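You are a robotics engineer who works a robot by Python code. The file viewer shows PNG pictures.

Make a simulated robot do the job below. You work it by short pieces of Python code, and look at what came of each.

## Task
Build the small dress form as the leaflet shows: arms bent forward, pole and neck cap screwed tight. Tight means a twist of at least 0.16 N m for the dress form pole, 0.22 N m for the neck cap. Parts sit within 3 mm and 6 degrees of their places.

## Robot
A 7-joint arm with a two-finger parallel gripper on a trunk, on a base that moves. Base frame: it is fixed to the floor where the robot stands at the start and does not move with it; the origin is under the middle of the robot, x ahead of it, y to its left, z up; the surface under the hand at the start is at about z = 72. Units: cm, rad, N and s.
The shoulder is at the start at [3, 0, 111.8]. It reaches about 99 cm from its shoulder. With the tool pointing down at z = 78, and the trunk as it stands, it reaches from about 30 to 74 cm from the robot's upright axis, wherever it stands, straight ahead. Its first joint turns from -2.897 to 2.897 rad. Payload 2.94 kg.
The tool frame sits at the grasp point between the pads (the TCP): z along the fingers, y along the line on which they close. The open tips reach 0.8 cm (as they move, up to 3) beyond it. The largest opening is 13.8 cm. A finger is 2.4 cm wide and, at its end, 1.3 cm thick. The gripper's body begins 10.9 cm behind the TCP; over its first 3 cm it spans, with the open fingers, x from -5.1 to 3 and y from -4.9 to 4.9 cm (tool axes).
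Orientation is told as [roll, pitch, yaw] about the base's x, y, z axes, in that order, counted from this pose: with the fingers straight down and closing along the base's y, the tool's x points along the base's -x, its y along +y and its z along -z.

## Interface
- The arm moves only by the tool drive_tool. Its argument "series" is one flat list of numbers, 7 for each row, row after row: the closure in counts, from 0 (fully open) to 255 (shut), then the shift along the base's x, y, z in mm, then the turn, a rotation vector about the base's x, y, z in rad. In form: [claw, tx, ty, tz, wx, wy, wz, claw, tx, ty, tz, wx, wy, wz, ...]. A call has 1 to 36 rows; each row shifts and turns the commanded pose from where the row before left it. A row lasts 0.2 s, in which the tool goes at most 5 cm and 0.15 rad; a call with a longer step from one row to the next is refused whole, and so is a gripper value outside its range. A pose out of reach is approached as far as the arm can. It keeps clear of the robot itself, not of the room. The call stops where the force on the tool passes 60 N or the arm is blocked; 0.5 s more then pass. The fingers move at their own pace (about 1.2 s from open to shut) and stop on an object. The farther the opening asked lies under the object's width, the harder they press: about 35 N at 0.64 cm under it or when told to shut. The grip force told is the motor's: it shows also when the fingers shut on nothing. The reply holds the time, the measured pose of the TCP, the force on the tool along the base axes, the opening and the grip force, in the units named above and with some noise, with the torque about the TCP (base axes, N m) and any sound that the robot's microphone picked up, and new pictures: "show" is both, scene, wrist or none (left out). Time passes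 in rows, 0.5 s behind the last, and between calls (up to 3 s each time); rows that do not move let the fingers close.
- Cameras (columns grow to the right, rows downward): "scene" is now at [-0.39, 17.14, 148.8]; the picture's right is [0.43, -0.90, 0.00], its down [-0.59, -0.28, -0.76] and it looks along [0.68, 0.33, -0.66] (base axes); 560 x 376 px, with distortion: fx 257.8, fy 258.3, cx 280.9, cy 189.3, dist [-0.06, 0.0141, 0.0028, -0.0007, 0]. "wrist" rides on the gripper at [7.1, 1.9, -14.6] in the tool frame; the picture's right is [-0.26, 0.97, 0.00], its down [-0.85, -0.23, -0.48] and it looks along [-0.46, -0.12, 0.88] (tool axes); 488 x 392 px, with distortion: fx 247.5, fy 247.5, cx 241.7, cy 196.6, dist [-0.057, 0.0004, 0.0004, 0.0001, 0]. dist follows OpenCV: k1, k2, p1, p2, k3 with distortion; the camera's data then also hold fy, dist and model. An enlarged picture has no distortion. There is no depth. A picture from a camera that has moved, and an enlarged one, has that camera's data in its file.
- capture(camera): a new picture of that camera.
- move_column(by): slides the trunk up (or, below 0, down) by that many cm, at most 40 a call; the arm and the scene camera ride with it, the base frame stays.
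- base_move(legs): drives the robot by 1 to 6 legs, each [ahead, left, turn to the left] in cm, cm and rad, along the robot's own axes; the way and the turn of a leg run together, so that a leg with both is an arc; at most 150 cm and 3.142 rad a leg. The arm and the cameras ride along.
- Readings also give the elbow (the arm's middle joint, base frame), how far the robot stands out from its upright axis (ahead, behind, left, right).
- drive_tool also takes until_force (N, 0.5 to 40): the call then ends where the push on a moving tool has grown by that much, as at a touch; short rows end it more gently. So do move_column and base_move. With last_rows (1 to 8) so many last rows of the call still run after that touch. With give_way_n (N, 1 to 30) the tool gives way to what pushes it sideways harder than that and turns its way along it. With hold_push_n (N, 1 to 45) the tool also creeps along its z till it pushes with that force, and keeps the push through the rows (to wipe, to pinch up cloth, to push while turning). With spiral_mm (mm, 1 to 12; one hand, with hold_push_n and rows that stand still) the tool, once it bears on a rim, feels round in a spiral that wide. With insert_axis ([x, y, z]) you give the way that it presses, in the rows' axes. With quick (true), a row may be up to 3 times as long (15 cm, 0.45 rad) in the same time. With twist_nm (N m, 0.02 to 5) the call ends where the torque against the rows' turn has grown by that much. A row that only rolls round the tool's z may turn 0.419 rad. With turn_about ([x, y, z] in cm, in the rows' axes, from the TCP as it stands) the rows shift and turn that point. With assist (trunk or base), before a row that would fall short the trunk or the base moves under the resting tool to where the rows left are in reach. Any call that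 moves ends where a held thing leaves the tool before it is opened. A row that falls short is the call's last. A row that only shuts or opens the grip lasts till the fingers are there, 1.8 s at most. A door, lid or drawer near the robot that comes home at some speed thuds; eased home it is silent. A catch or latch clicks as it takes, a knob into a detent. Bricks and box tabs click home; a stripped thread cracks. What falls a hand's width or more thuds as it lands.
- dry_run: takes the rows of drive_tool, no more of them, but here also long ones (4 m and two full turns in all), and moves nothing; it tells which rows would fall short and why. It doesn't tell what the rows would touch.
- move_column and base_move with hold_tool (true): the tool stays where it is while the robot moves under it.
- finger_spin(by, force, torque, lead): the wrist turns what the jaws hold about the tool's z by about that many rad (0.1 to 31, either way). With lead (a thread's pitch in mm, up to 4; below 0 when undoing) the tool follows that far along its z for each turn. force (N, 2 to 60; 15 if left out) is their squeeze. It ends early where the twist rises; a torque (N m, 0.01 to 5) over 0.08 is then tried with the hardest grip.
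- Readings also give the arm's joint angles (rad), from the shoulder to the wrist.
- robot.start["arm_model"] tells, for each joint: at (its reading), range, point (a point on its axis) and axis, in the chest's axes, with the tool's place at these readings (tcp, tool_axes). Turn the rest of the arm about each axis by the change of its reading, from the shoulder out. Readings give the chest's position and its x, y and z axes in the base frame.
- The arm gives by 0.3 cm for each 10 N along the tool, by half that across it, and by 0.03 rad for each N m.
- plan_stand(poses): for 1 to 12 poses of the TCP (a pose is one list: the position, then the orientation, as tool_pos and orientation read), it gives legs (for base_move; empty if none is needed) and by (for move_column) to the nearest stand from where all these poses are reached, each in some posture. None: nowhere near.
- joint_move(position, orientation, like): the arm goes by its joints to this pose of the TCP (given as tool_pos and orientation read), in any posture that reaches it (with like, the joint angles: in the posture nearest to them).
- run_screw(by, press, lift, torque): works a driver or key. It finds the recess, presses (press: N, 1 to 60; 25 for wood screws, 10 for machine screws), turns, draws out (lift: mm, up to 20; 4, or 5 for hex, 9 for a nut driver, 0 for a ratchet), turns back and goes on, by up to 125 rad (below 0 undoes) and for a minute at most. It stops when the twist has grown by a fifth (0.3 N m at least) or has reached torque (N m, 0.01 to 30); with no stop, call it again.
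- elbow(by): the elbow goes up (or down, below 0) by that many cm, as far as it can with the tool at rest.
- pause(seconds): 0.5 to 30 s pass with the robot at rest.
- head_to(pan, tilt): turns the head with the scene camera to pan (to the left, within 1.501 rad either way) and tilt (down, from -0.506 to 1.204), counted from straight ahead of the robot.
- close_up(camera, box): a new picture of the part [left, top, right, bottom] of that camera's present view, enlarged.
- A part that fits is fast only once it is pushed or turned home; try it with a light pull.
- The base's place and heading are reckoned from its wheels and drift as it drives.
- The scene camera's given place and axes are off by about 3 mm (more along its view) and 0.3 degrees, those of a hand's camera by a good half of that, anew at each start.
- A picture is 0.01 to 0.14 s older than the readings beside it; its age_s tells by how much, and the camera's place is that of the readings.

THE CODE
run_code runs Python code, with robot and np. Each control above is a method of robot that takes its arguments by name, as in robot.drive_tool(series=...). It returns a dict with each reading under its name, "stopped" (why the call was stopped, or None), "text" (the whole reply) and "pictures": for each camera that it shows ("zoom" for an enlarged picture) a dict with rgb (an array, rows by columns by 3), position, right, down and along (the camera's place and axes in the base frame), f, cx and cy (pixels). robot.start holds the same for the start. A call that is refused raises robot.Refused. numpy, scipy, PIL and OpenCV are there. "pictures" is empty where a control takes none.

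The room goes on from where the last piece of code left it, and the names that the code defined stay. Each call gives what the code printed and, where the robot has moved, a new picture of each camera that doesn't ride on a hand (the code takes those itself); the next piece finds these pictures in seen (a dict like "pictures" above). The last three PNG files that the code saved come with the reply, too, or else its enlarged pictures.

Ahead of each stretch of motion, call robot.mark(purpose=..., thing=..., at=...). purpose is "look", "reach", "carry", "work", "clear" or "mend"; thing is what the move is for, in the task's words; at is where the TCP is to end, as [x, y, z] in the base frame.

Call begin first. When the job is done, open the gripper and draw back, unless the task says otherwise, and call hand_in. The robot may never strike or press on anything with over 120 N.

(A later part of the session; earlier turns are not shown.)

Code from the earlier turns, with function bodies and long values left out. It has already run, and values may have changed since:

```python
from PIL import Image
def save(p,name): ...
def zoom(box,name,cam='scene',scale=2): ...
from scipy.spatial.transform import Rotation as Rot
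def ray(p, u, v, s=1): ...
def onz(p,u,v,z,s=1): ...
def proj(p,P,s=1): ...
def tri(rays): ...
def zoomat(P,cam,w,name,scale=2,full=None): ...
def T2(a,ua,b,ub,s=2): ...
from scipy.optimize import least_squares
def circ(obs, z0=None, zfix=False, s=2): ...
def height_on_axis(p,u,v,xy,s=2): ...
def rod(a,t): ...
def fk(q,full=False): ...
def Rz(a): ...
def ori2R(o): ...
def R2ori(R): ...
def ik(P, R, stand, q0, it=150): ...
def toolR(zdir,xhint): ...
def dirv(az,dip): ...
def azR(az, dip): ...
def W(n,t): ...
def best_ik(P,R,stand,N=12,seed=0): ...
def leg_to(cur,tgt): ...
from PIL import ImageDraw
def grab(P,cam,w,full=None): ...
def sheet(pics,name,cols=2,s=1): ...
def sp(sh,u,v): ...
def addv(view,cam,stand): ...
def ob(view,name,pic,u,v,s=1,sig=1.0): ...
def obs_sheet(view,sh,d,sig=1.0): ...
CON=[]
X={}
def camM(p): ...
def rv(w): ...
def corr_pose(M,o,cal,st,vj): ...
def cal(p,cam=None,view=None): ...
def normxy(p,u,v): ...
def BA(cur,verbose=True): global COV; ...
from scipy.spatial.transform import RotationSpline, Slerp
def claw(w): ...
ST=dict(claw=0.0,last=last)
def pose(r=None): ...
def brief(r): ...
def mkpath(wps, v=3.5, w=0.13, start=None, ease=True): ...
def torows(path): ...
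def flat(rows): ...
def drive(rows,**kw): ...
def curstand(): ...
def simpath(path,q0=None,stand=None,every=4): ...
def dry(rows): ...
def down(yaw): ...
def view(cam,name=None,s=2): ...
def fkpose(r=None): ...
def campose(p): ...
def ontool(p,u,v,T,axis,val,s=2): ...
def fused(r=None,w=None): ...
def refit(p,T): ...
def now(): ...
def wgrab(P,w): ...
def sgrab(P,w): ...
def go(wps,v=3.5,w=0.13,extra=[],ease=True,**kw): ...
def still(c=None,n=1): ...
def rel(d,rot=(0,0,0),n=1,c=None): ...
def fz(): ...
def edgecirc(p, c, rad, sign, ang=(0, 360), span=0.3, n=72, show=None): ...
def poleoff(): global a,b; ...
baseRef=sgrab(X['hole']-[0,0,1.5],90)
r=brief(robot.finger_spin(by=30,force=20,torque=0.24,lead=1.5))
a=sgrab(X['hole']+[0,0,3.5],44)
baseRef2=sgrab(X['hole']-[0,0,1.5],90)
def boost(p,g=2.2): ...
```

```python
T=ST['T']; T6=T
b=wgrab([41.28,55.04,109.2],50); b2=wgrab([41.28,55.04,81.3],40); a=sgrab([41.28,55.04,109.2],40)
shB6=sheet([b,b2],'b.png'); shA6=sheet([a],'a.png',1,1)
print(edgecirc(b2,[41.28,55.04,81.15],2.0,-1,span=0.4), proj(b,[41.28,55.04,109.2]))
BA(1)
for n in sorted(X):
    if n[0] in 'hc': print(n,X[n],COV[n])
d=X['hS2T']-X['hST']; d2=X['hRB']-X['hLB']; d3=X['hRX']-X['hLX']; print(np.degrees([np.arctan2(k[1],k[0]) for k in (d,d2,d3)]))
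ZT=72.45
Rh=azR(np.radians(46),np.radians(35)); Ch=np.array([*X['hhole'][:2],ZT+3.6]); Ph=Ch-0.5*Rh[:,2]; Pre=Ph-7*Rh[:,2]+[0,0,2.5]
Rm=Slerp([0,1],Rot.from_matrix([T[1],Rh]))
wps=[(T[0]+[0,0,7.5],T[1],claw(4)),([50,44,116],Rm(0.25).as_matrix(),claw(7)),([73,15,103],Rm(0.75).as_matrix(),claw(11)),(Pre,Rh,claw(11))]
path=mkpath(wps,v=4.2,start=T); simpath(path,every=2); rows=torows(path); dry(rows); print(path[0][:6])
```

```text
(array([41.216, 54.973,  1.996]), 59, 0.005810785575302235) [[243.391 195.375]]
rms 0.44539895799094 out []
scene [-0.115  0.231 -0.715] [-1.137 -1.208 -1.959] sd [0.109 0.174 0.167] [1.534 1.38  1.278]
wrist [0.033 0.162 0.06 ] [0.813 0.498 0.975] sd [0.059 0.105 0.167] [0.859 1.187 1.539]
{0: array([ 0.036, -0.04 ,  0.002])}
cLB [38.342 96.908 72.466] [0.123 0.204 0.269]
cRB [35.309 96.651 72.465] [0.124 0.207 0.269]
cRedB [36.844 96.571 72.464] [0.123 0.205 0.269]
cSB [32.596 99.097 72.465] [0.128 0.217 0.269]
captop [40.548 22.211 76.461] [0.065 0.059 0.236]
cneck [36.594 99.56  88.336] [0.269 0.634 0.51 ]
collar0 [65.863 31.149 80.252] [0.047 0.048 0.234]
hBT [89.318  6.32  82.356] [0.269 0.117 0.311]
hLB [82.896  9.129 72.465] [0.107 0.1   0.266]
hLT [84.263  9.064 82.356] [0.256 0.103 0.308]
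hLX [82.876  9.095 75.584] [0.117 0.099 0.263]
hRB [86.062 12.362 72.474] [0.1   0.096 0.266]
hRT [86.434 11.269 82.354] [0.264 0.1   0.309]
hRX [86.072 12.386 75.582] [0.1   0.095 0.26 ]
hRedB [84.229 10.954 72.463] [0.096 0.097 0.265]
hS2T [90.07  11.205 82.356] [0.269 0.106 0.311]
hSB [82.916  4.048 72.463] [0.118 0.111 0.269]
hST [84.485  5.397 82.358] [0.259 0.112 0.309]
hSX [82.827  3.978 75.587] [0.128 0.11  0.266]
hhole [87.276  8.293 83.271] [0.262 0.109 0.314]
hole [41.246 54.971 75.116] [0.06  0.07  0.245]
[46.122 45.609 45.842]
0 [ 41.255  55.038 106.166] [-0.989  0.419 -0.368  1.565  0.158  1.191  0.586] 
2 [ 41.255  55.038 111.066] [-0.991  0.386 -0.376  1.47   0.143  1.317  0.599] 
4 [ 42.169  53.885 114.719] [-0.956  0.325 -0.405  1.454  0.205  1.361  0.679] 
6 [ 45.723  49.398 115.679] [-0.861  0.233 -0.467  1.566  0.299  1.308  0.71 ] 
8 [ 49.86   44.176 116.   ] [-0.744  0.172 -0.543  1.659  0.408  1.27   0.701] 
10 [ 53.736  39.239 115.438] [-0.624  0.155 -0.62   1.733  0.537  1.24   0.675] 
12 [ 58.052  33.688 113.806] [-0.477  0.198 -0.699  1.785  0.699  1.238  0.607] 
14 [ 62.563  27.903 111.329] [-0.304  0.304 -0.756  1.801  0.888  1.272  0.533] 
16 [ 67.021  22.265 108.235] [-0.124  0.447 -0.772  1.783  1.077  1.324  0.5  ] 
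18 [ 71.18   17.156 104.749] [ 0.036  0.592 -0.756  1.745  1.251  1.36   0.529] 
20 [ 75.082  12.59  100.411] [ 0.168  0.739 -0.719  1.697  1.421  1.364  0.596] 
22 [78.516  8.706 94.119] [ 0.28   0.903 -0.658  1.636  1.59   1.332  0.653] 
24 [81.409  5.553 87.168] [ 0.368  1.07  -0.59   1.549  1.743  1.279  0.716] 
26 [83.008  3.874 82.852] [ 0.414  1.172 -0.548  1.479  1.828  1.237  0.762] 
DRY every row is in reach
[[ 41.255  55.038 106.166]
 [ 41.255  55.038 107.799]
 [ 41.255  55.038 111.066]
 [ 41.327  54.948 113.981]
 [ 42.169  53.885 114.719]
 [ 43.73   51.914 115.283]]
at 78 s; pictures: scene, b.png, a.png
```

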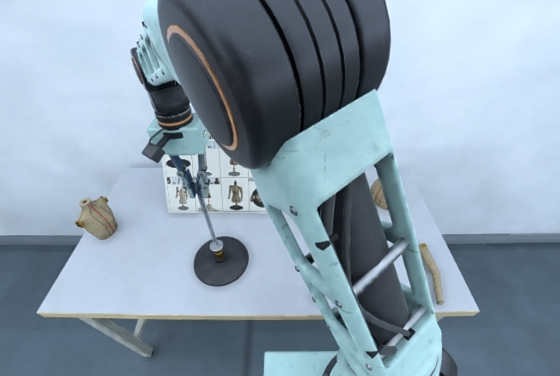

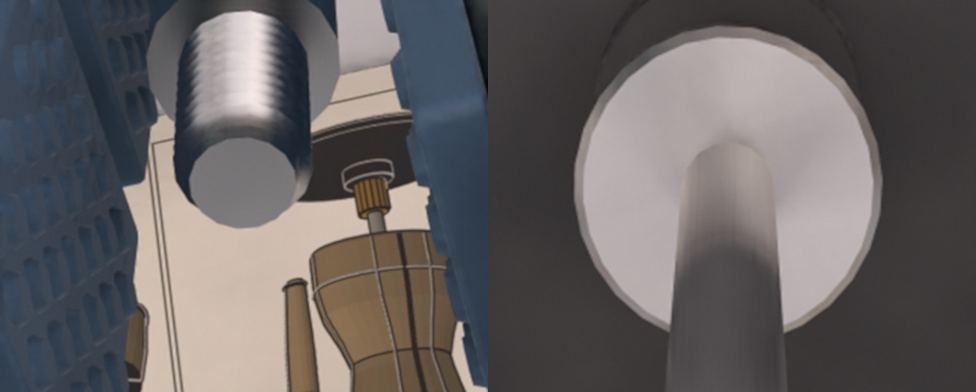

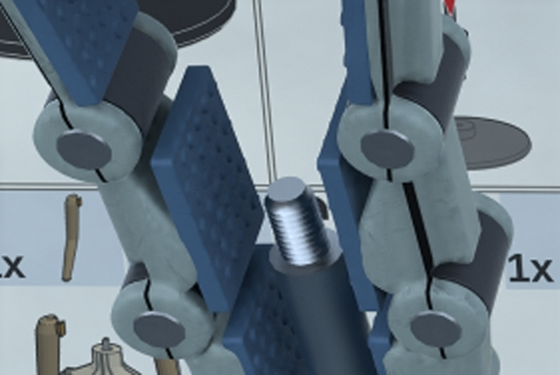

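```python
def raw(p,T=None):
    q=dict(p)
    if q.get('cam')=='wrist': refit(q,T)
    else: q.update({k:SRAW[k] for k in ('position','right','down','along')})
    return q
SRAW=view('scene')
addv('W6','wrist',1); addv('S6','scene',1)
ob('W6','ptop1',raw(b,T6),242,183); ob('S6','ptop1',raw(a),286,187); ob('W6','collar1',raw(b2,T6),*proj(b2,[41.216,54.973,81.15])[0])
CON.append(lambda X:(X['ptop1'][:2]-X['collar1'][:2])/0.05)
CON.append(lambda X:(X['ptop1'][2]-X['collar1'][2]-0.12-(X['ptop0'][2]-X['collar0'][2]))/0.05)
robot.mark(purpose='clear',thing='dress form pole',at=[41.25,55.04,114])
r=drive(rows[:3]) if False else None
robot.mark(purpose='reach',thing='hip piece of the dress form',at=[float(x) for x in Ph])
r=drive(rows); T=fz(); T7=T
view('wrist','w.png')
b=wgrab([87.2,8.3,79.5],200); shB7=sheet([b],'b.png',1,2)
a=sgrab([86,7,79],90); sheet([a],'a.png',1,2)
for n in sorted(X):
    if n[0]=='h' and n!='hole': print(n,proj(b,X[n],2))
```

```text
{'clock': 83.5, 'tool_pos': [83.02, 3.88, 82.64], 'orientation': [-0.001, 0.959, -2.334], 'wrist_force': [-0.3, -0.5, 0.8], 'ft_torque': [0.0, 0.01, 0.02], 'grip_width': 10.99, 'gripper_force': 0.0, 'joint angles': [0.433, 1.171, -0.522, 1.468, 1.806, 1.22, 0.759], 'chest position': [14.07, 9.51, 111.93], 'stopped': None}
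  >> joints allow a turn about the tool's z of: [2.269, -4.363]
  fused [83.013  3.794 82.694] axis [0.5655, 0.5909, -0.5754]
hBT [[620.73 245.45]]
hLB [[421.338 701.936]]
hLT [[305.28  406.118]]
hLX [[380.576 647.143]]
hRB [[402.056 540.048]]
hRT [[294.843 266.736]]
hRX [[361.563 470.926]]
hRedB [[398.785 622.135]]
hS2T [[424.345 127.352]]
hSB [[596.992 816.946]]
hST [[486.939 490.159]]
hSX [[573.302 774.782]]
hhole [[438.229 252.15 ]]
at 84 s; pictures: scene, w.png, b.png, a.png
```

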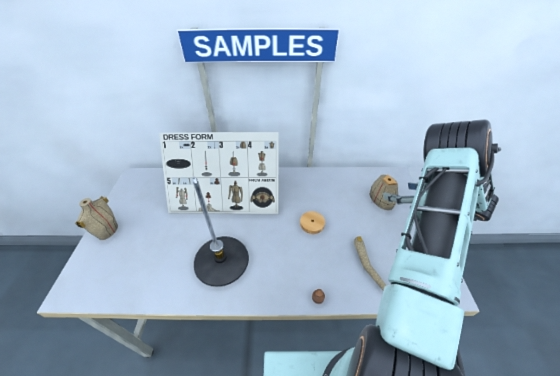

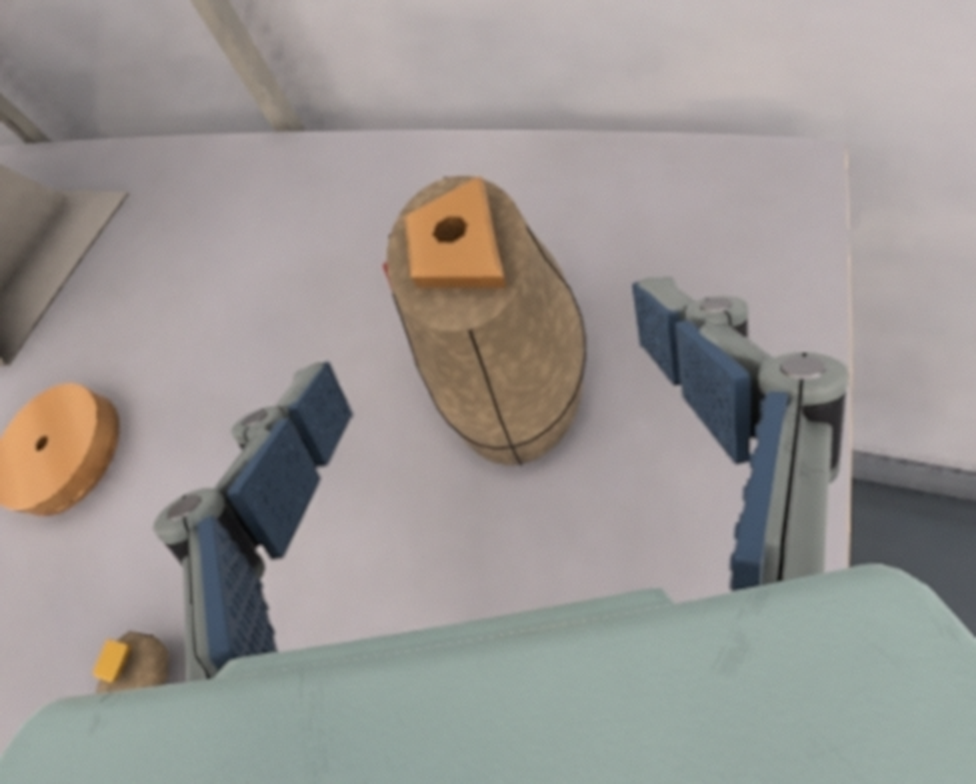

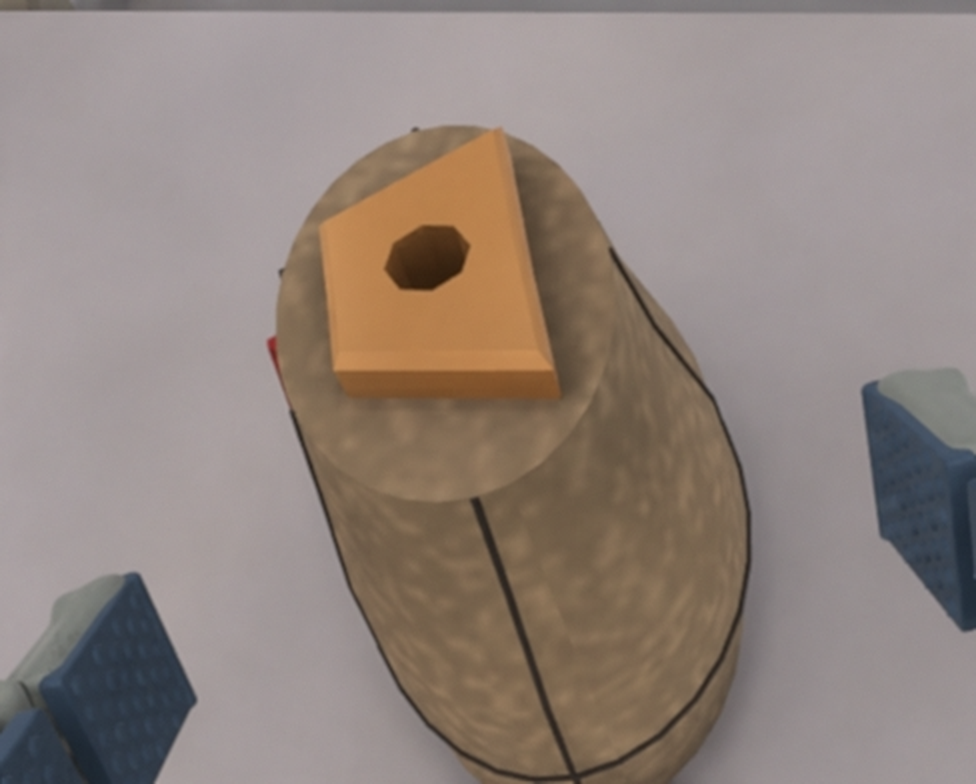

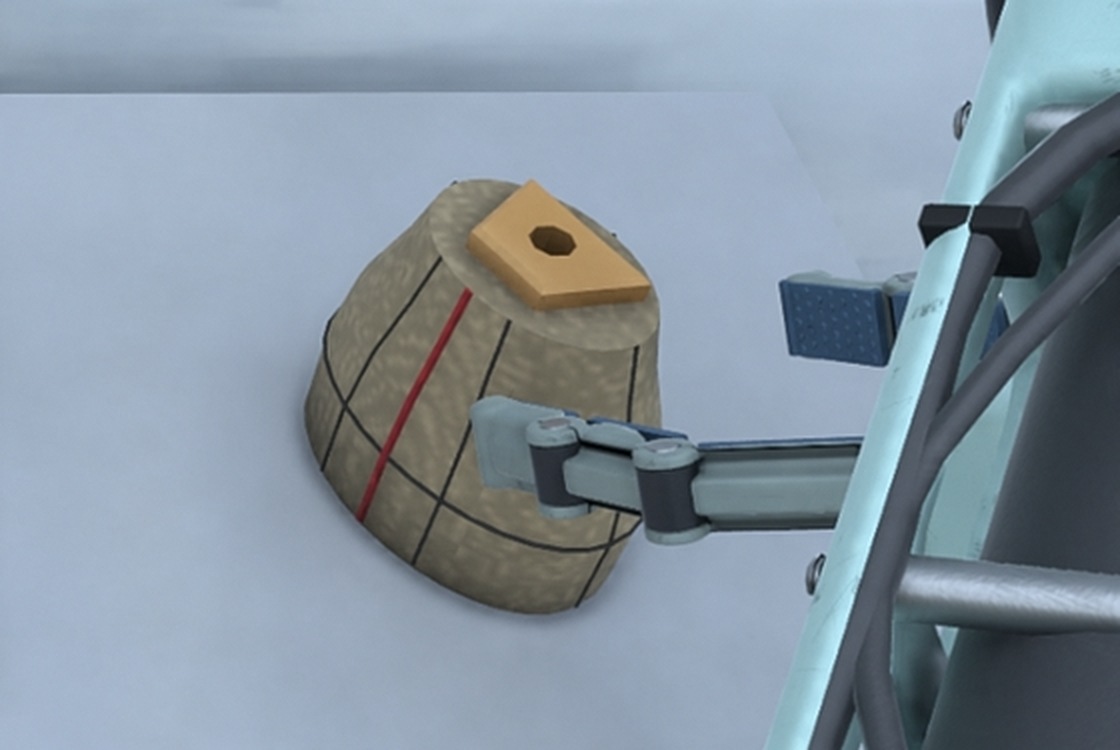

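```python
addv('W7','wrist',1); br=raw(b,T7)
for n,(u,v) in dict(hBT=(611,249),hLT=(293,412),hRT=(281,271),hS2T=(415,130),hST=(475,499),hSX=(576,777),hhole=(427.5,258)).items(): ob('W7',n,br,u,v,2)
bb=wgrab([63.2,14.2,75],60); sh=sheet([bb],'b.png',1,2); bb7=raw(bb,T7)
BA(1)
for n in sorted(X):
    if n[0] in 'hp': print(n,X[n],COV[n])
bc=cal(br,view='W7')
d=X['hS2T']-X['hST']; azh=np.arctan2(d[1],d[0]); print(np.degrees(azh))
Lh=np.array([np.cos(azh),np.sin(azh),0]); Fh=np.array([-np.sin(azh),np.cos(azh),0])
for u,v in [(716,402),(738,460),(749,520),(745,600),(722,665),(680,725),(630,762),(576,777),(500,772),(440,738),(400,688)]:
    P=onz(bc,u,v,X['hSX'][2],2)-X['hhole']; print(round(P@Lh,2),round(P@Fh,2),end=' | ')
print()
for n in sorted(X):
    if n[0]=='h' and n!='hole': P=X[n]-X['hhole']; print(n,round(P@Lh,2),round(P@Fh,2),round(P[2],2))
for u,v in [(385,265),(395,241),(425,225),(455,227),(470,249),(462,275),(431,291),(398,289)]:
    P=onz(bc,u,v,X['hhole'][2],2)-X['hhole']; print(round(np.linalg.norm(P),3),end=' ')
for u,v in [(320,224),(501,127),(556,371),(334,371)]:
    P=onz(bc,u,v,X['hhole'][2]-0.2,2)-X['hhole']; print(round(P@Lh,2),round(P@Fh,2),end=' | ')
```

```text
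rms 0.43348186066182187 out []
scene [-0.122  0.375 -0.747] [-0.386 -1.384 -2.241] sd [0.102 0.125 0.139] [1.3   1.276 1.057]
wrist [0.014 0.125 0.099] [0.634 0.929 0.808] sd [0.048 0.041 0.111] [0.809 1.071 1.295]
{0: array([ 0.028, -0.057,  0.002])}
hBT [89.101  6.356 82.493] [0.068 0.067 0.107]
hLB [82.908  9.124 72.399] [0.081 0.064 0.113]
hLT [84.042  9.085 82.49 ] [0.055 0.061 0.103]
hLX [82.895  9.088 75.512] [0.071 0.062 0.108]
hRB [86.077 12.362 72.408] [0.068 0.063 0.112]
hRT [86.182 11.297 82.505] [0.057 0.062 0.104]
hRX [86.09  12.385 75.513] [0.061 0.062 0.107]
hRedB [84.244 10.953 72.395] [0.066 0.062 0.111]
hS2T [89.859 11.223 82.484] [0.064 0.067 0.105]
hSB [82.928  4.039 72.398] [0.095 0.068 0.119]
hST [84.249  5.421 82.489] [0.057 0.062 0.105]
hSX [82.857  3.966 75.51 ] [0.06  0.061 0.108]
hhole [87.055  8.314 83.384] [0.06  0.064 0.106]
hole [41.219 54.992 75.016] [0.052 0.061 0.109]
ptop0 [ 65.869  31.182 108.07 ] [0.037 0.04  0.099]
ptop1 [ 41.219  55.014 109.114] [0.076 0.05  0.145]
45.96668681651843
1.73 -4.52 | 0.13 -4.63 | -1.36 -4.5 | -3.14 -3.99 | -4.42 -3.23 | -5.46 -2.17 | -5.98 -1.08 | -6.04 -0.01 | -5.6 1.45 | -4.61 2.55 | -3.31 3.25 | 
hBT 0.01 -2.83 -0.89
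hLB -2.3 3.54 -10.98
hLT -1.54 2.7 -0.89
hLX -2.34 3.53 -7.87
hRB 2.23 3.52 -10.98
hRT 1.54 2.7 -0.88
hRX 2.26 3.52 -7.87
hRedB -0.06 3.86 -10.99
hS2T 4.04 0.01 -0.9
hSB -5.94 -0.0 -10.99
hST -4.03 0.01 -0.89
hSX -6.04 -0.0 -7.87
hhole 0.0 0.0 0.0
0.697 0.721 0.703 0.702 0.69 0.739 0.7 0.716 1.61 1.74 | 2.63 -1.54 | -2.68 -1.59 | -1.56 1.75 |
at 84 s; pictures: b.png
```

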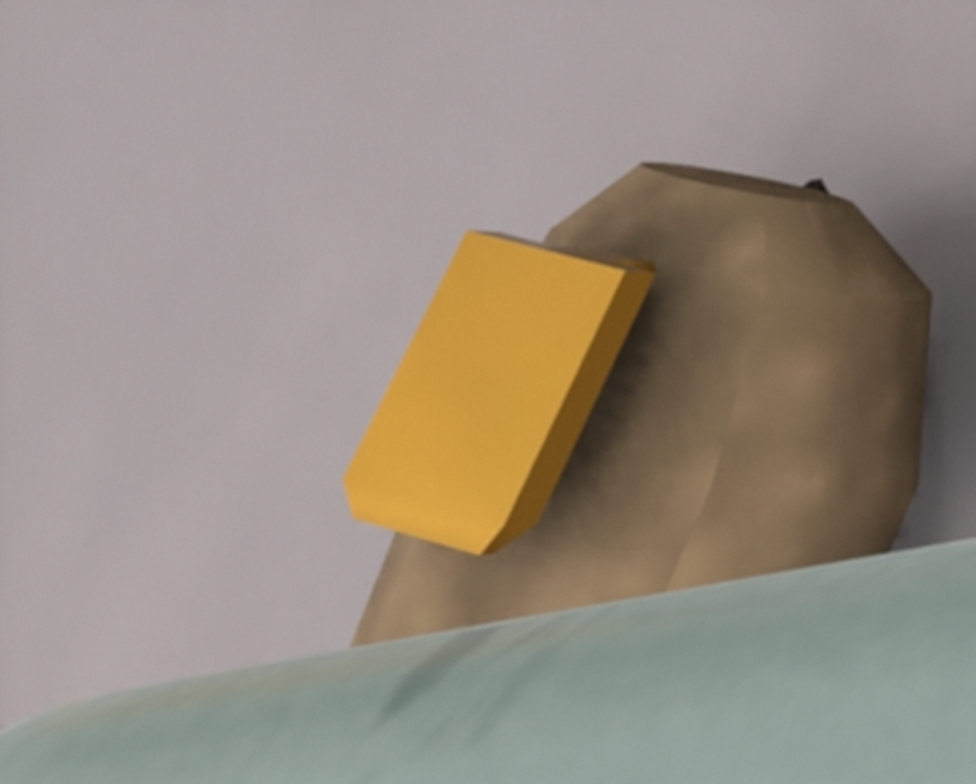

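```python
ob('W7','bA',bb7,468,232,2); ob('W7','bB',bb7,626,268,2)
ZT=72.4
HIP0=(np.array([*X['hhole'][:2],ZT]),np.stack([Fh,-Lh,[0,0,1]],1))   # x front, y wearer's left
HIPM={n:HIP0[1].T@(X[n]-HIP0[0]) for n in X if n[0]=='h' and n!='hole'}
Rh=azR(azh,np.radians(35)); Ch=HIP0[0]-0.38*Fh+[0,0,3.4]; Ph=Ch-0.5*Rh[:,2]
robot.mark(purpose='reach',thing='hip piece of the dress form',at=[float(x) for x in Ph])
r=go([(Ph,Rh,claw(9.8))],v=2.5)
r=drive([[claw(9.0),0,0,0,0,0,0],[claw(8.3),0,0,0,0,0,0],[claw(7.2),0,0,0,0,0,0]]); T=fz(); T8=T
def marks(p,pts,name,s=2):
    im=Image.fromarray(p['rgb']); im=im.resize((im.width*s,im.height*s),Image.LANCZOS); d=ImageDraw.Draw(im)
    for u,v in proj(p,pts,s): d.ellipse([u-2,v-2,u+2,v+2],fill=(0,255,0))
    im.save(name)
b=wgrab([87.05,8.3,81.5],260); marks(b,[X[n] for n in HIPM],'b.png')
a=sgrab([87,8,78],70); marks(a,[X[n] for n in HIPM],'a.png')
```

```text
{'clock': 85.2, 'tool_pos': [86.93, 8.04, 76.35], 'orientation': [0.0, 0.963, -2.344], 'wrist_force': [-0.5, -0.7, 0.8], 'ft_torque': [-0.03, -0.03, -0.01], 'grip_width': 9.88, 'gripper_force': 0.0, 'joint angles': [0.405, 1.339, -0.459, 1.281, 1.892, 1.117, 0.789], 'chest position': [14.14, 9.58, 111.77], 'stopped': None}
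  >> joints allow a turn about the tool's z of: [2.269, -4.189]
  fused [86.99   7.971 76.19 ] [0.0007, 0.9623, -2.3435]
{'clock': 86.5, 'tool_pos': [86.94, 8.01, 76.38], 'orientation': [0.002, 0.963, -2.344], 'wrist_force': [0.1, -0.9, 0.2], 'ft_torque': [-0.03, -0.02, -0.05], 'grip_width': 8.33, 'gripper_force': 32.3, 'joint angles': [0.405, 1.337, -0.459, 1.281, 1.892, 1.117, 0.787], 'chest position': [14.14, 9.58, 111.77], 'stopped': None}
  >> mean force: [0.15, -0.28, 0.07] | joints allow a turn about the tool's z of: [2.269, -4.189]
  fused [87.023  7.953 76.268] axis [0.5744, 0.5864, -0.5711]
at 87 s; pictures: scene, b.png, a.png
```

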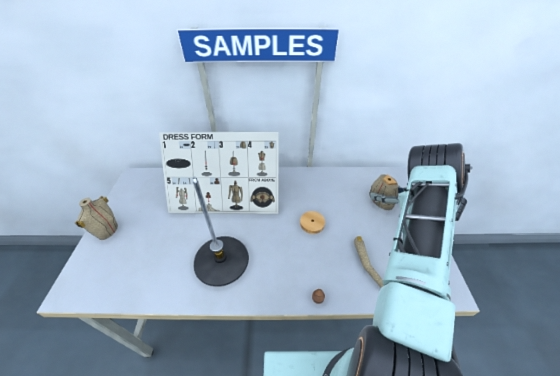

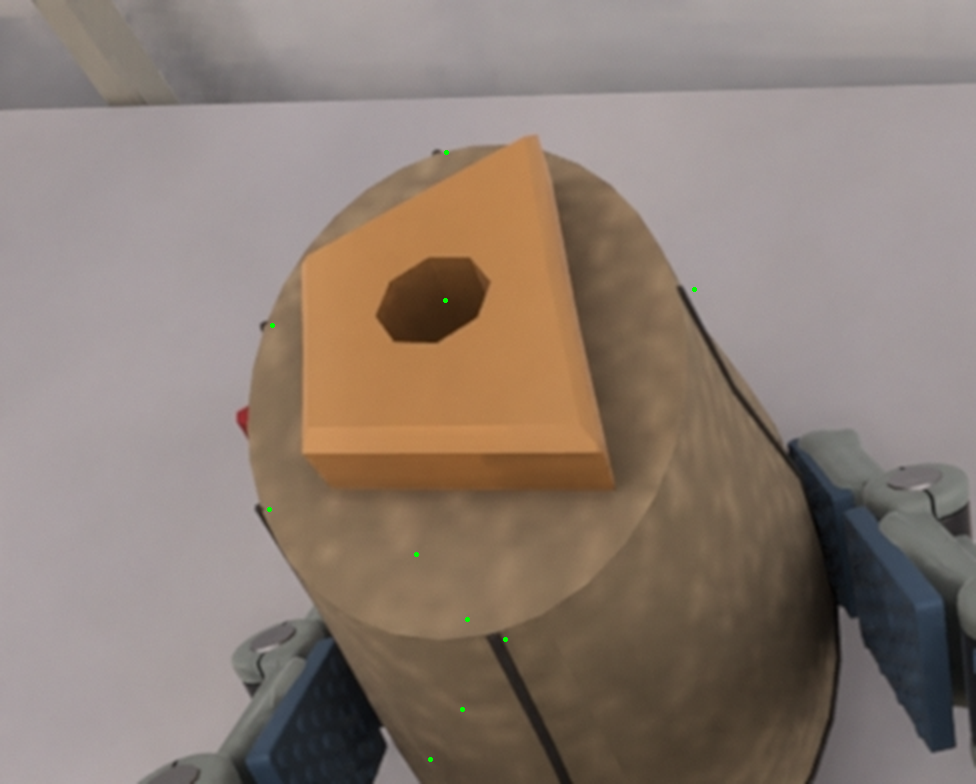

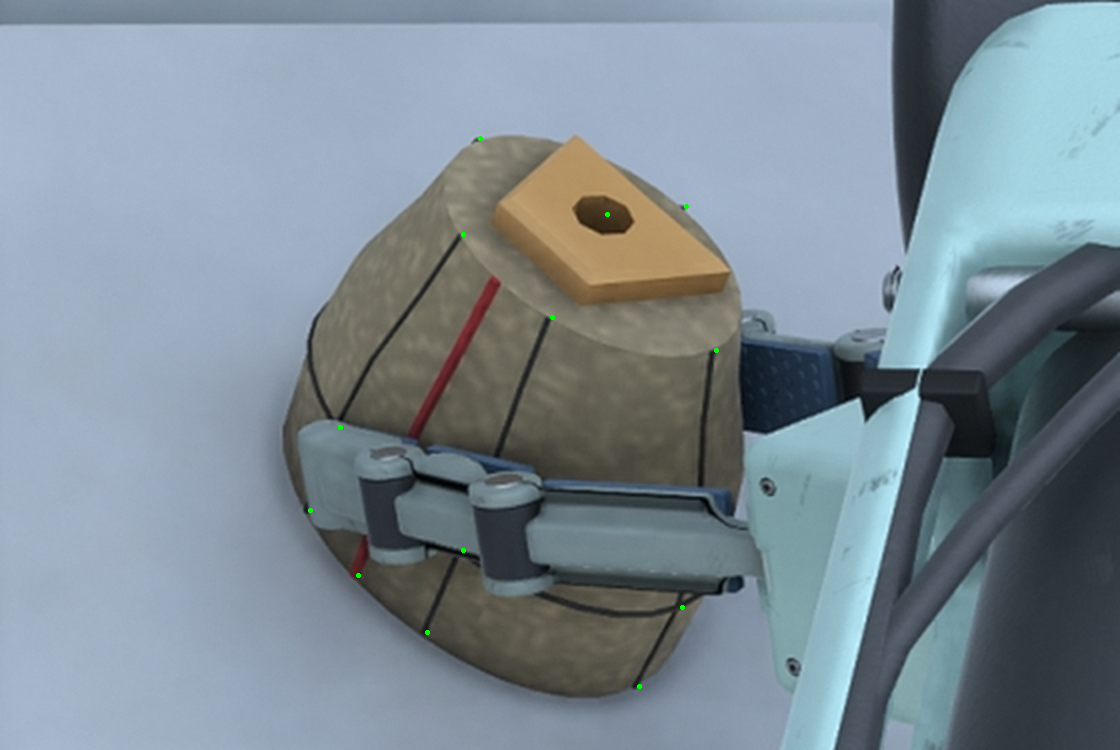

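```python
def inv(T): return (-T[1].T@T[0],T[1].T)
def mul(A,B): return (A[0]+A[1]@B[0],A[1]@B[1])
def fitpose(M,obs,T0,prior=(0.5,0.05),verbose=True):
    # obs: (pic,name,u,v,scale)
    def Tx(x): return (T0[0]+x[:3],rv(x[3:])@T0[1])
    def res(x):
        T=Tx(x); return np.concatenate([(proj(p,T[0]+T[1]@M[n],s)[0]-[u,v])/s/np.hypot(0.7,p['f']*0.0004) for p,n,u,v,s in obs]+[x[:3]/prior[0],x[3:]/prior[1]])
    r=least_squares(res,np.zeros(6),loss='soft_l1',f_scale=2); sd=np.sqrt(np.diag(np.linalg.pinv(r.jac.T@r.jac)))
    if verbose: print('  fit rms',round(float(np.sqrt(np.mean(r.fun**2))),2),'d',r.x,'sd',sd)
    return Tx(r.x)
Th=fitpose(HIPM,[(b,n,u,v,2) for n,(u,v) in dict(hBT=(680,287),hLT=(258,508),hRT=(263,326),hS2T=(436,152),hST=(493,635),hhole=(433,300)).items()],HIP0,prior=(0.3,0.01))
HinT=mul(inv(T8),Th); print(HinT)
PT1=X['ptop1'].copy()
Htgt=(PT1+[0,0,1.6],Rz(np.radians(225))); Tt=mul(Htgt,inv(HinT)); print(Tt[0],R2ori(Tt[1]))
Rm=Slerp([0,1],Rot.from_matrix([T8[1],Tt[1]]))
wps=[(T8[0]+[-0.3,0,6],T8[1],None),([76,24,106],Rm(0.35).as_matrix(),None),([55,46,117.5],Rm(0.8).as_matrix(),None),(Tt[0]+[1.2,-0.8,2.0],Rm(0.98).as_matrix(),None),(Tt[0],Tt[1],None)]
path=mkpath(wps,v=3.5,start=T8); simpath(path,every=3); rows=torows(path); dry(rows)
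robot.mark(purpose='carry',thing='hip piece of the dress form',at=[float(Tt[0][0]),float(Tt[0][1]),85.0])
r=drive(rows); T=fz(); T9=T
Hp=mul(T,HinT); pts=[Hp[0]+Hp[1]@HIPM[n] for n in HIPM]
b=wgrab(Hp[0]+[0,0,9],260); marks(b,pts,'b.png')
a=sgrab(Hp[0]+[0,0,3],110); marks(a,pts+[PT1-[0,0,k] for k in (0,3,6)],'a.png'); view('wrist','w.png')
print(Hp)
```

```text
fit rms 0.36 d [-0.04   0.15  -0.011 -0.002 -0.001  0.004] sd [0.052 0.059 0.026 0.004 0.005 0.003]
(array([-2.978, -0.371,  2.51 ]), array([[-0.005, -0.57 ,  0.821],
       [-1.   ,  0.01 ,  0.   ],
       [-0.008, -0.821, -0.57 ]]))
[ 41.736  55.013 114.592] [ 0.001  0.964 -0.794]
0 [87.023  7.953 76.268] [ 0.405  1.335 -0.459  1.287  1.894  1.117  0.784] 
3 [86.549  8.049 83.841] [ 0.374  1.176 -0.506  1.385  1.806  1.166  0.847] 
6 [83.993 11.798 93.041] [ 0.315  1.005 -0.56   1.433  1.622  1.299  0.915] 
9 [ 80.184  17.92  100.453] [ 0.209  0.838 -0.589  1.509  1.489  1.376  0.952] 
12 [ 75.425  24.742 106.608] [ 0.093  0.696 -0.595  1.553  1.365  1.445  0.99 ] 
15 [ 69.645  31.651 111.708] [-0.023  0.584 -0.574  1.559  1.248  1.524  1.023] 
18 [ 63.073  38.621 115.616] [-0.153  0.487 -0.533  1.57   1.162  1.568  1.06 ] 
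21 [ 55.604  45.498 117.488] [-0.289  0.429 -0.466  1.581  1.101  1.585  1.076] 
24 [ 47.169  51.485 117.2  ] [-0.431  0.384 -0.39   1.64   1.067  1.543  1.07 ] 
27 [ 41.736  55.013 114.592] [-0.513  0.411 -0.33   1.67   1.059  1.505  1.018] 
DRY every row is in reach
{'clock': 92.4, 'tool_pos': [41.73, 54.99, 114.49], 'orientation': [0.002, 0.959, -0.79], 'wrist_force': [-0.6, 0.2, -0.7], 'ft_torque': [0.0, -0.01, -0.01], 'grip_width': 8.33, 'gripper_force': 31.6, 'joint angles': [-0.504, 0.41, -0.316, 1.67, 1.052, 1.499, 1.019], 'chest position': [14.14, 9.58, 111.74], 'stopped': None}
  >> joints allow a turn about the tool's z of: [1.92, -4.014]
  fused [ 41.663  55.008 114.48 ] axis [-0.5742, 0.5843, -0.5734]
(array([ 41.16 ,  55.002, 110.6  ]), array([[-0.705,  0.709, -0.004],
       [-0.709, -0.705,  0.001],
       [-0.002,  0.004,  1.   ]]))
at 92 s; pictures: scene, b.png, a.png, w.png
```

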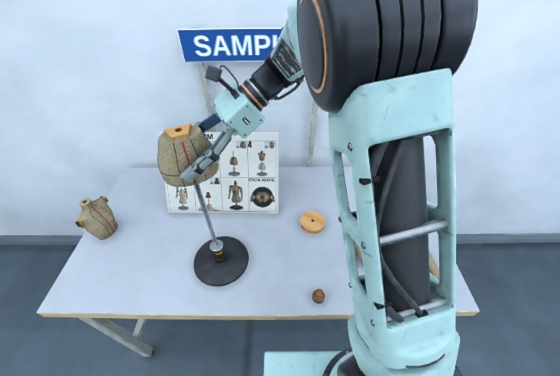

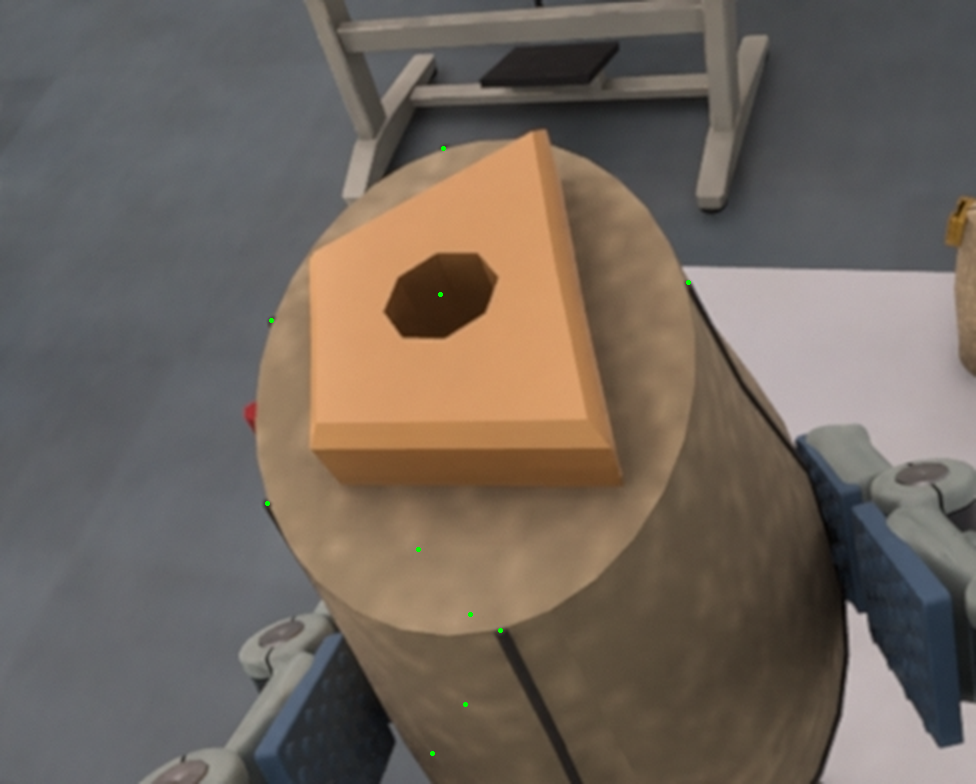

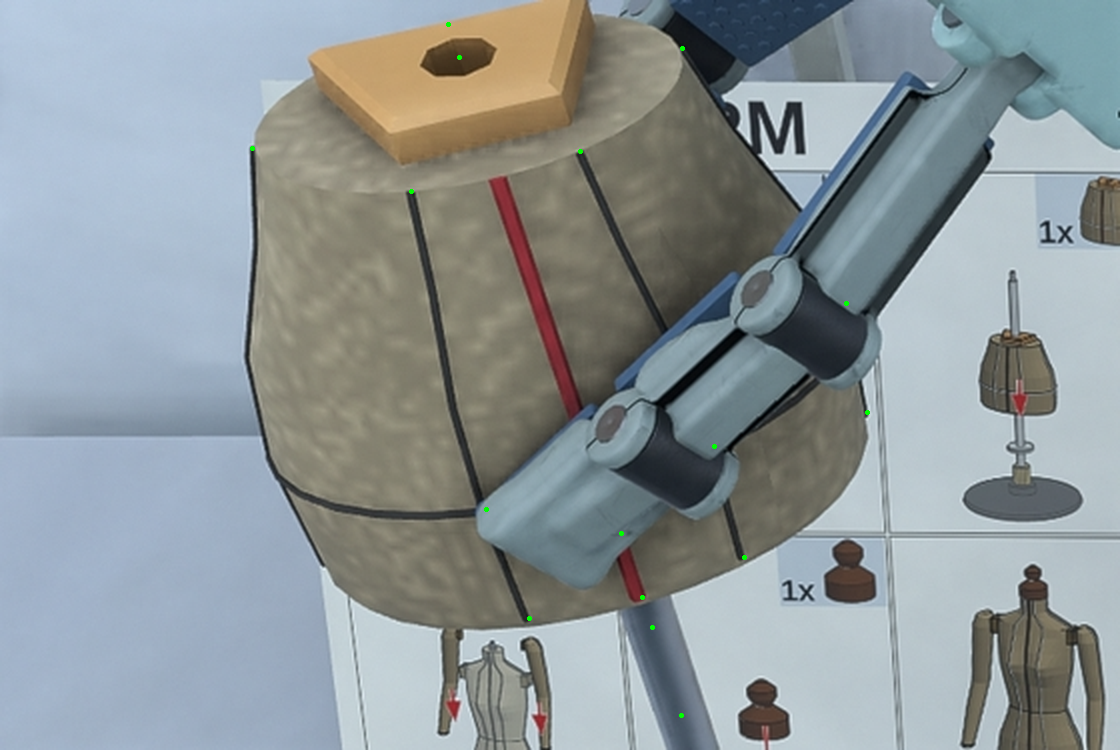

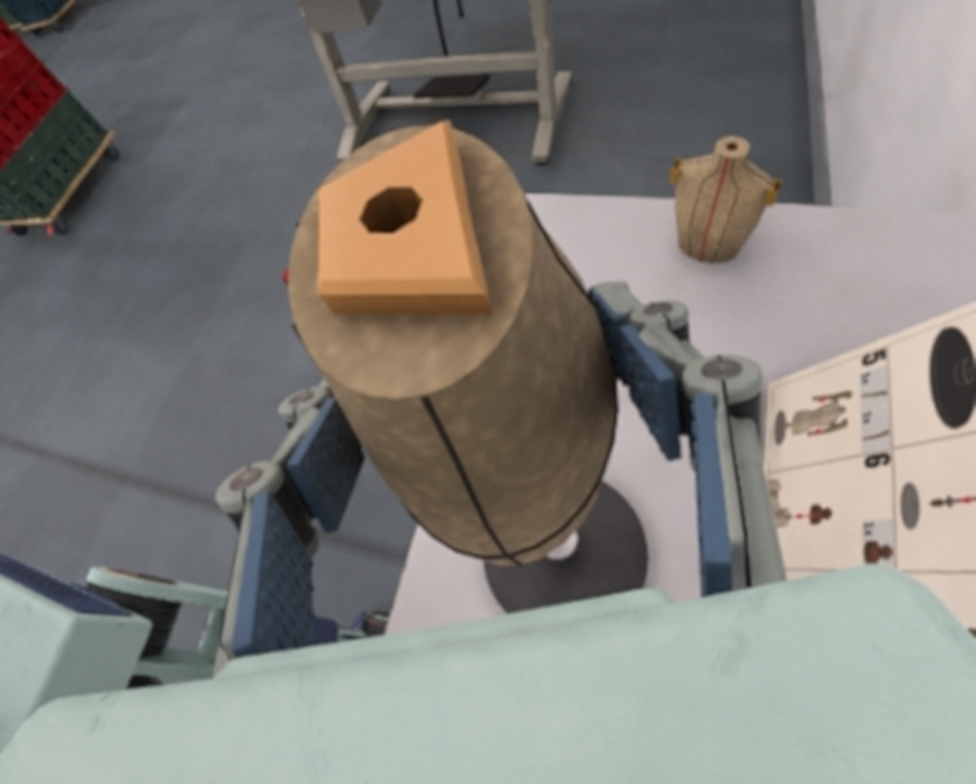

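```python
bC=wgrab([36.6,99.5,81],90); bCr=raw(bC,T9); sheet([bC],'c.png',1,2)
r=drive(rel([0.06,0.0,-0.9],n=2)+rel([0,0,-4.1],n=14),until_force=4); T=fz()
Hp=mul(T,HinT); print(Hp[0]); pts=[Hp[0]+Hp[1]@HIPM[n] for n in HIPM]
a=sgrab(Hp[0]+[0,0,3],110); marks(a,pts+[PT1-[0,0,k] for k in (0,9,12)],'a.png')
```

```text
{'clock': 95.9, 'tool_pos': [41.81, 54.98, 109.61], 'orientation': [0.004, 0.964, -0.79], 'wrist_force': [-0.5, 1.4, -1.6], 'ft_torque': [0.06, 0.02, 0.01], 'grip_width': 8.33, 'gripper_force': 31.4, 'joint angles': [-0.51, 0.478, -0.333, 1.73, 1.089, 1.452, 0.904], 'chest position': [14.14, 9.6, 111.78], 'stopped': None}
  >> joints allow a turn about the tool's z of: [2.094, -4.014]
  fused [ 41.874  54.931 109.56 ] axis [-0.5744, 0.5862, -0.5713]
[ 41.366  54.934 105.681]
at 96 s; pictures: scene, c.png, a.png
```

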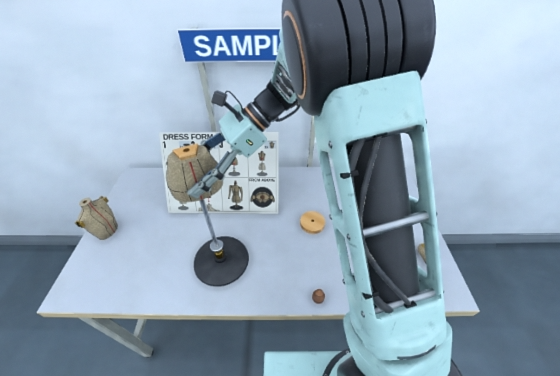

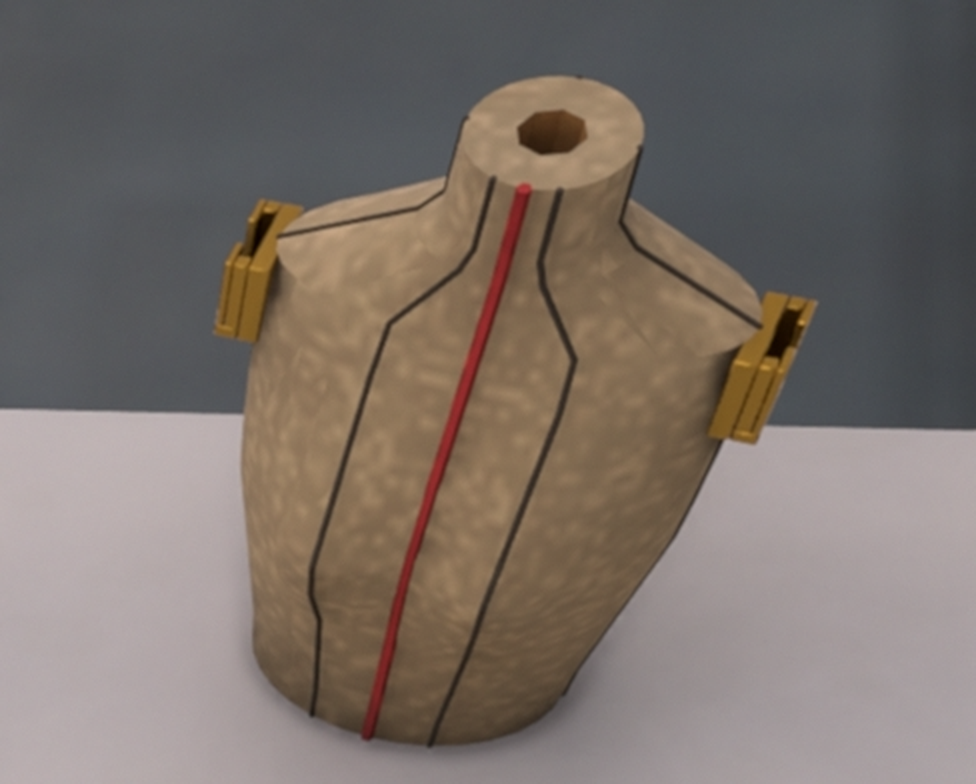

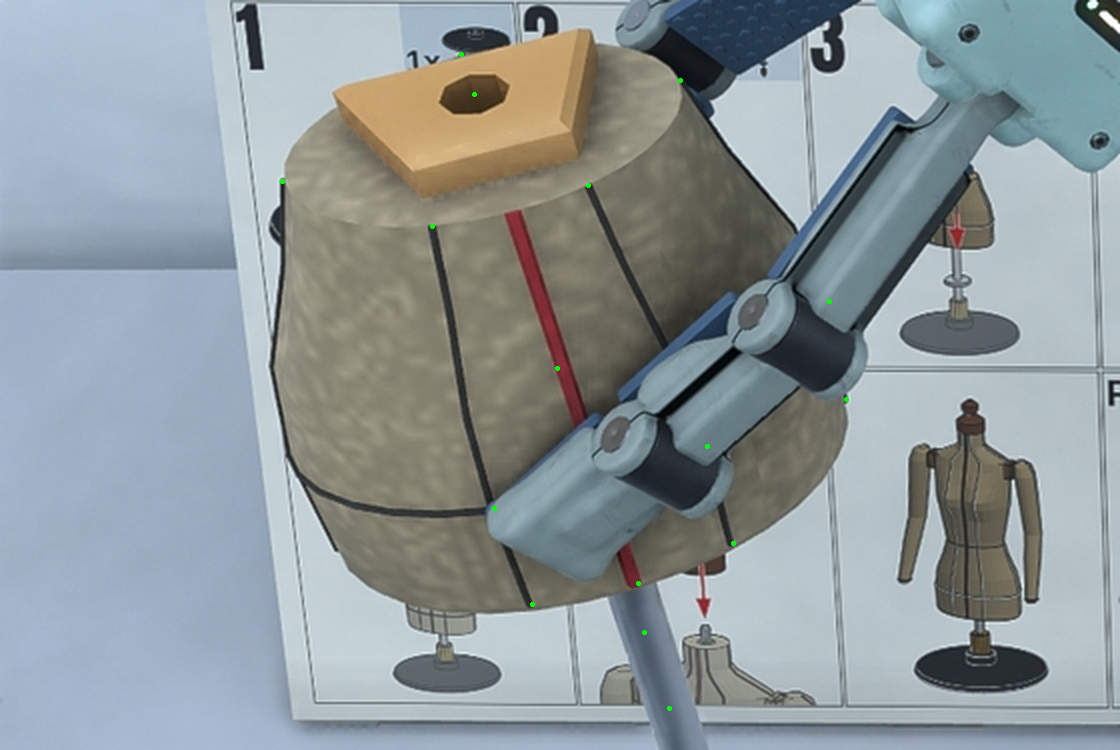

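```python
r=drive(rel([-0.1,0.07,-1.5],n=3)+rel([0,0,-21.5],n=22)+rel([0,0,-2.2],n=9),until_force=7); T=fz()
Hp=mul(T,HinT); print(Hp[0]); pts=[Hp[0]+Hp[1]@HIPM[n] for n in HIPM]
a=sgrab(Hp[0]+[0,0,5],110); marks(a,pts+[PT1-[0,0,k] for k in (0,9,12)],'a.png'); view('wrist','w.png')
```

```text
{'clock': 106.9, 'tool_pos': [41.78, 55.01, 85.54], 'orientation': [0.0, 0.963, -0.791], 'wrist_force': [-0.6, -0.3, 0.6], 'ft_torque': [0.04, -0.02, 0.0], 'grip_width': 8.33, 'gripper_force': 31.7, 'joint angles': [-0.44, 0.939, -0.236, 1.752, 1.281, 1.244, 0.461], 'chest position': [14.14, 9.58, 111.76], 'stopped': "stopped in row 32: the force on the tool changed by as much as was asked; the commanded pose now lies on the row's line, as far along as the tool got"}
  >> joints allow a turn about the tool's z of: [2.443, -5.061] | stopped in row 32: the force on the tool changed by as much as was asked; the commanded pose now lies on the row's line, as far along as the tool got
  fused [41.781 55.048 85.545] axis [-0.5746, 0.5854, -0.572]
[41.272 55.046 81.666]
at 107 s; pictures: scene, a.png, w.png
```

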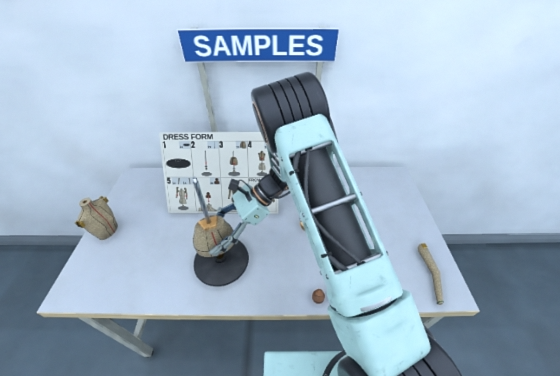

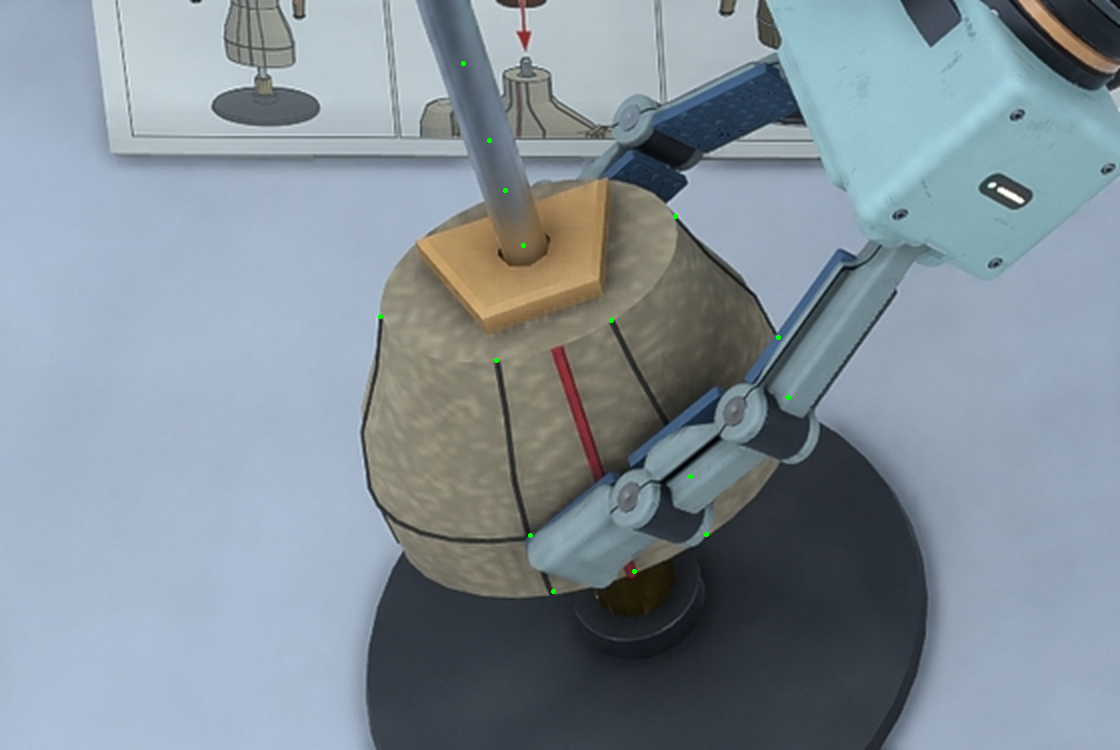

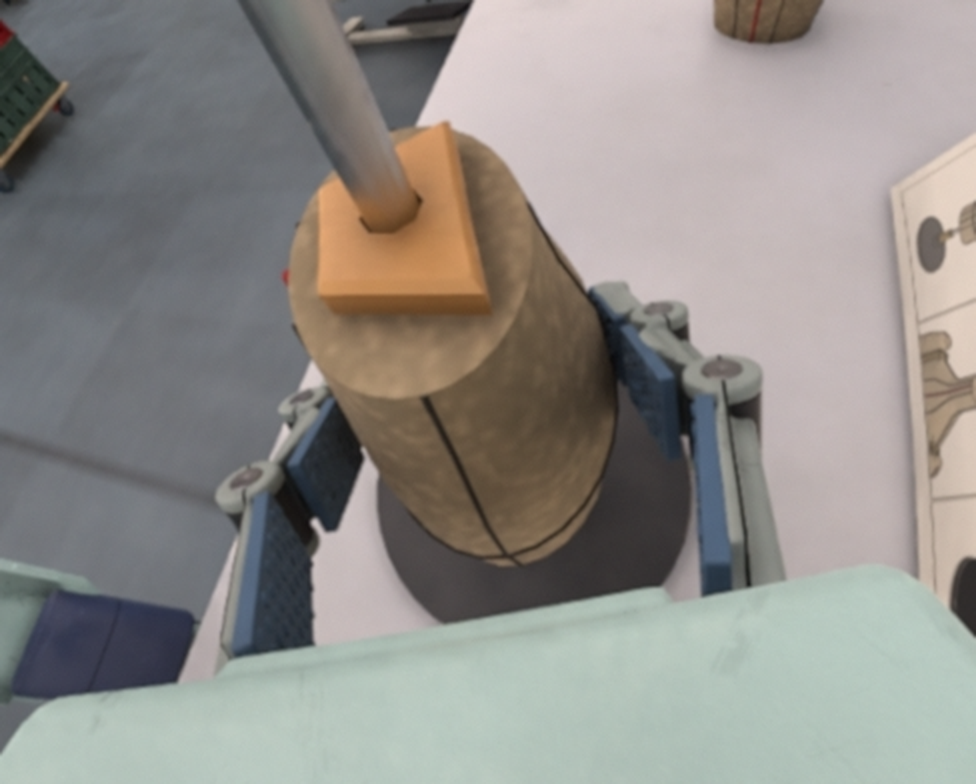

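```python
robot.mark(purpose='work',thing='hip piece of the dress form',at=[41.75,55.0,85.1])
r=drive(rel([0,0,-0.9],n=8),until_force=15); T=fz()
Hp=mul(T,HinT); print(Hp[0]); pts=[Hp[0]+Hp[1]@HIPM[n] for n in HIPM]
a=sgrab(Hp[0]+[0,0,5],80); marks(a,pts,'a.png')
addv('W9','wrist',1)
for n,(u,v) in dict(cneck=(552,132),cRedB=(368,738),cRB=(313,716),cLB=(431,745)).items(): ob('W9',n,bCr,u,v,2)
BA(1)
for n in ('cneck','cRedB','collar1','collar0','ptop0','ptop1','bA','bB'): print(n,X[n],COV[n])
```

```text
{'clock': 109.0, 'tool_pos': [41.8, 55.01, 85.54], 'orientation': [0.003, 0.962, -0.794], 'wrist_force': [-0.4, -0.8, 0.7], 'ft_torque': [0.04, 0.04, -0.02], 'grip_width': 8.33, 'gripper_force': 31.3, 'joint angles': [-0.436, 0.939, -0.234, 1.752, 1.278, 1.243, 0.463], 'chest position': [14.14, 9.58, 111.75], 'stopped': "stopped in row 8: the force on the tool changed by as much as was asked; the commanded pose now lies on the row's line, as far along as the tool got"}
  >> joints allow a turn about the tool's z of: [2.443, -5.061] | stopped in row 8: the force on the tool changed by as much as was asked; the commanded pose now lies on the row's line, as far along as the tool got
  fused [41.825 55.003 85.531] axis [-0.5732, 0.5862, -0.5725]
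[41.317 55.    81.652]
rms 0.4414857698101336 out []
scene [-0.169  0.383 -0.68 ] [-0.264 -0.749 -1.71 ] sd [0.093 0.119 0.093] [1.28  1.139 0.756]
wrist [0.026 0.128 0.123] [0.579 0.328 1.218] sd [0.043 0.037 0.086] [0.773 0.922 0.904]
{0: array([ 0.03 , -0.025,  0.002])}
cneck [36.596 99.527 88.285] [0.067 0.129 0.104]
cRedB [36.899 96.627 72.357] [0.067 0.116 0.108]
collar1 [41.241 54.974 81.072] [0.06  0.05  0.146]
collar0 [65.882 31.161 80.155] [0.03  0.038 0.085]
ptop0 [ 65.87   31.192 108.056] [0.033 0.037 0.08 ]
ptop1 [ 41.238  55.018 109.093] [0.072 0.047 0.128]
bA [63.695 15.125 75.214] [0.036 0.039 0.088]
bB [64.36  13.896 75.187] [0.037 0.04  0.087]
at 109 s; pictures: scene, a.png
```

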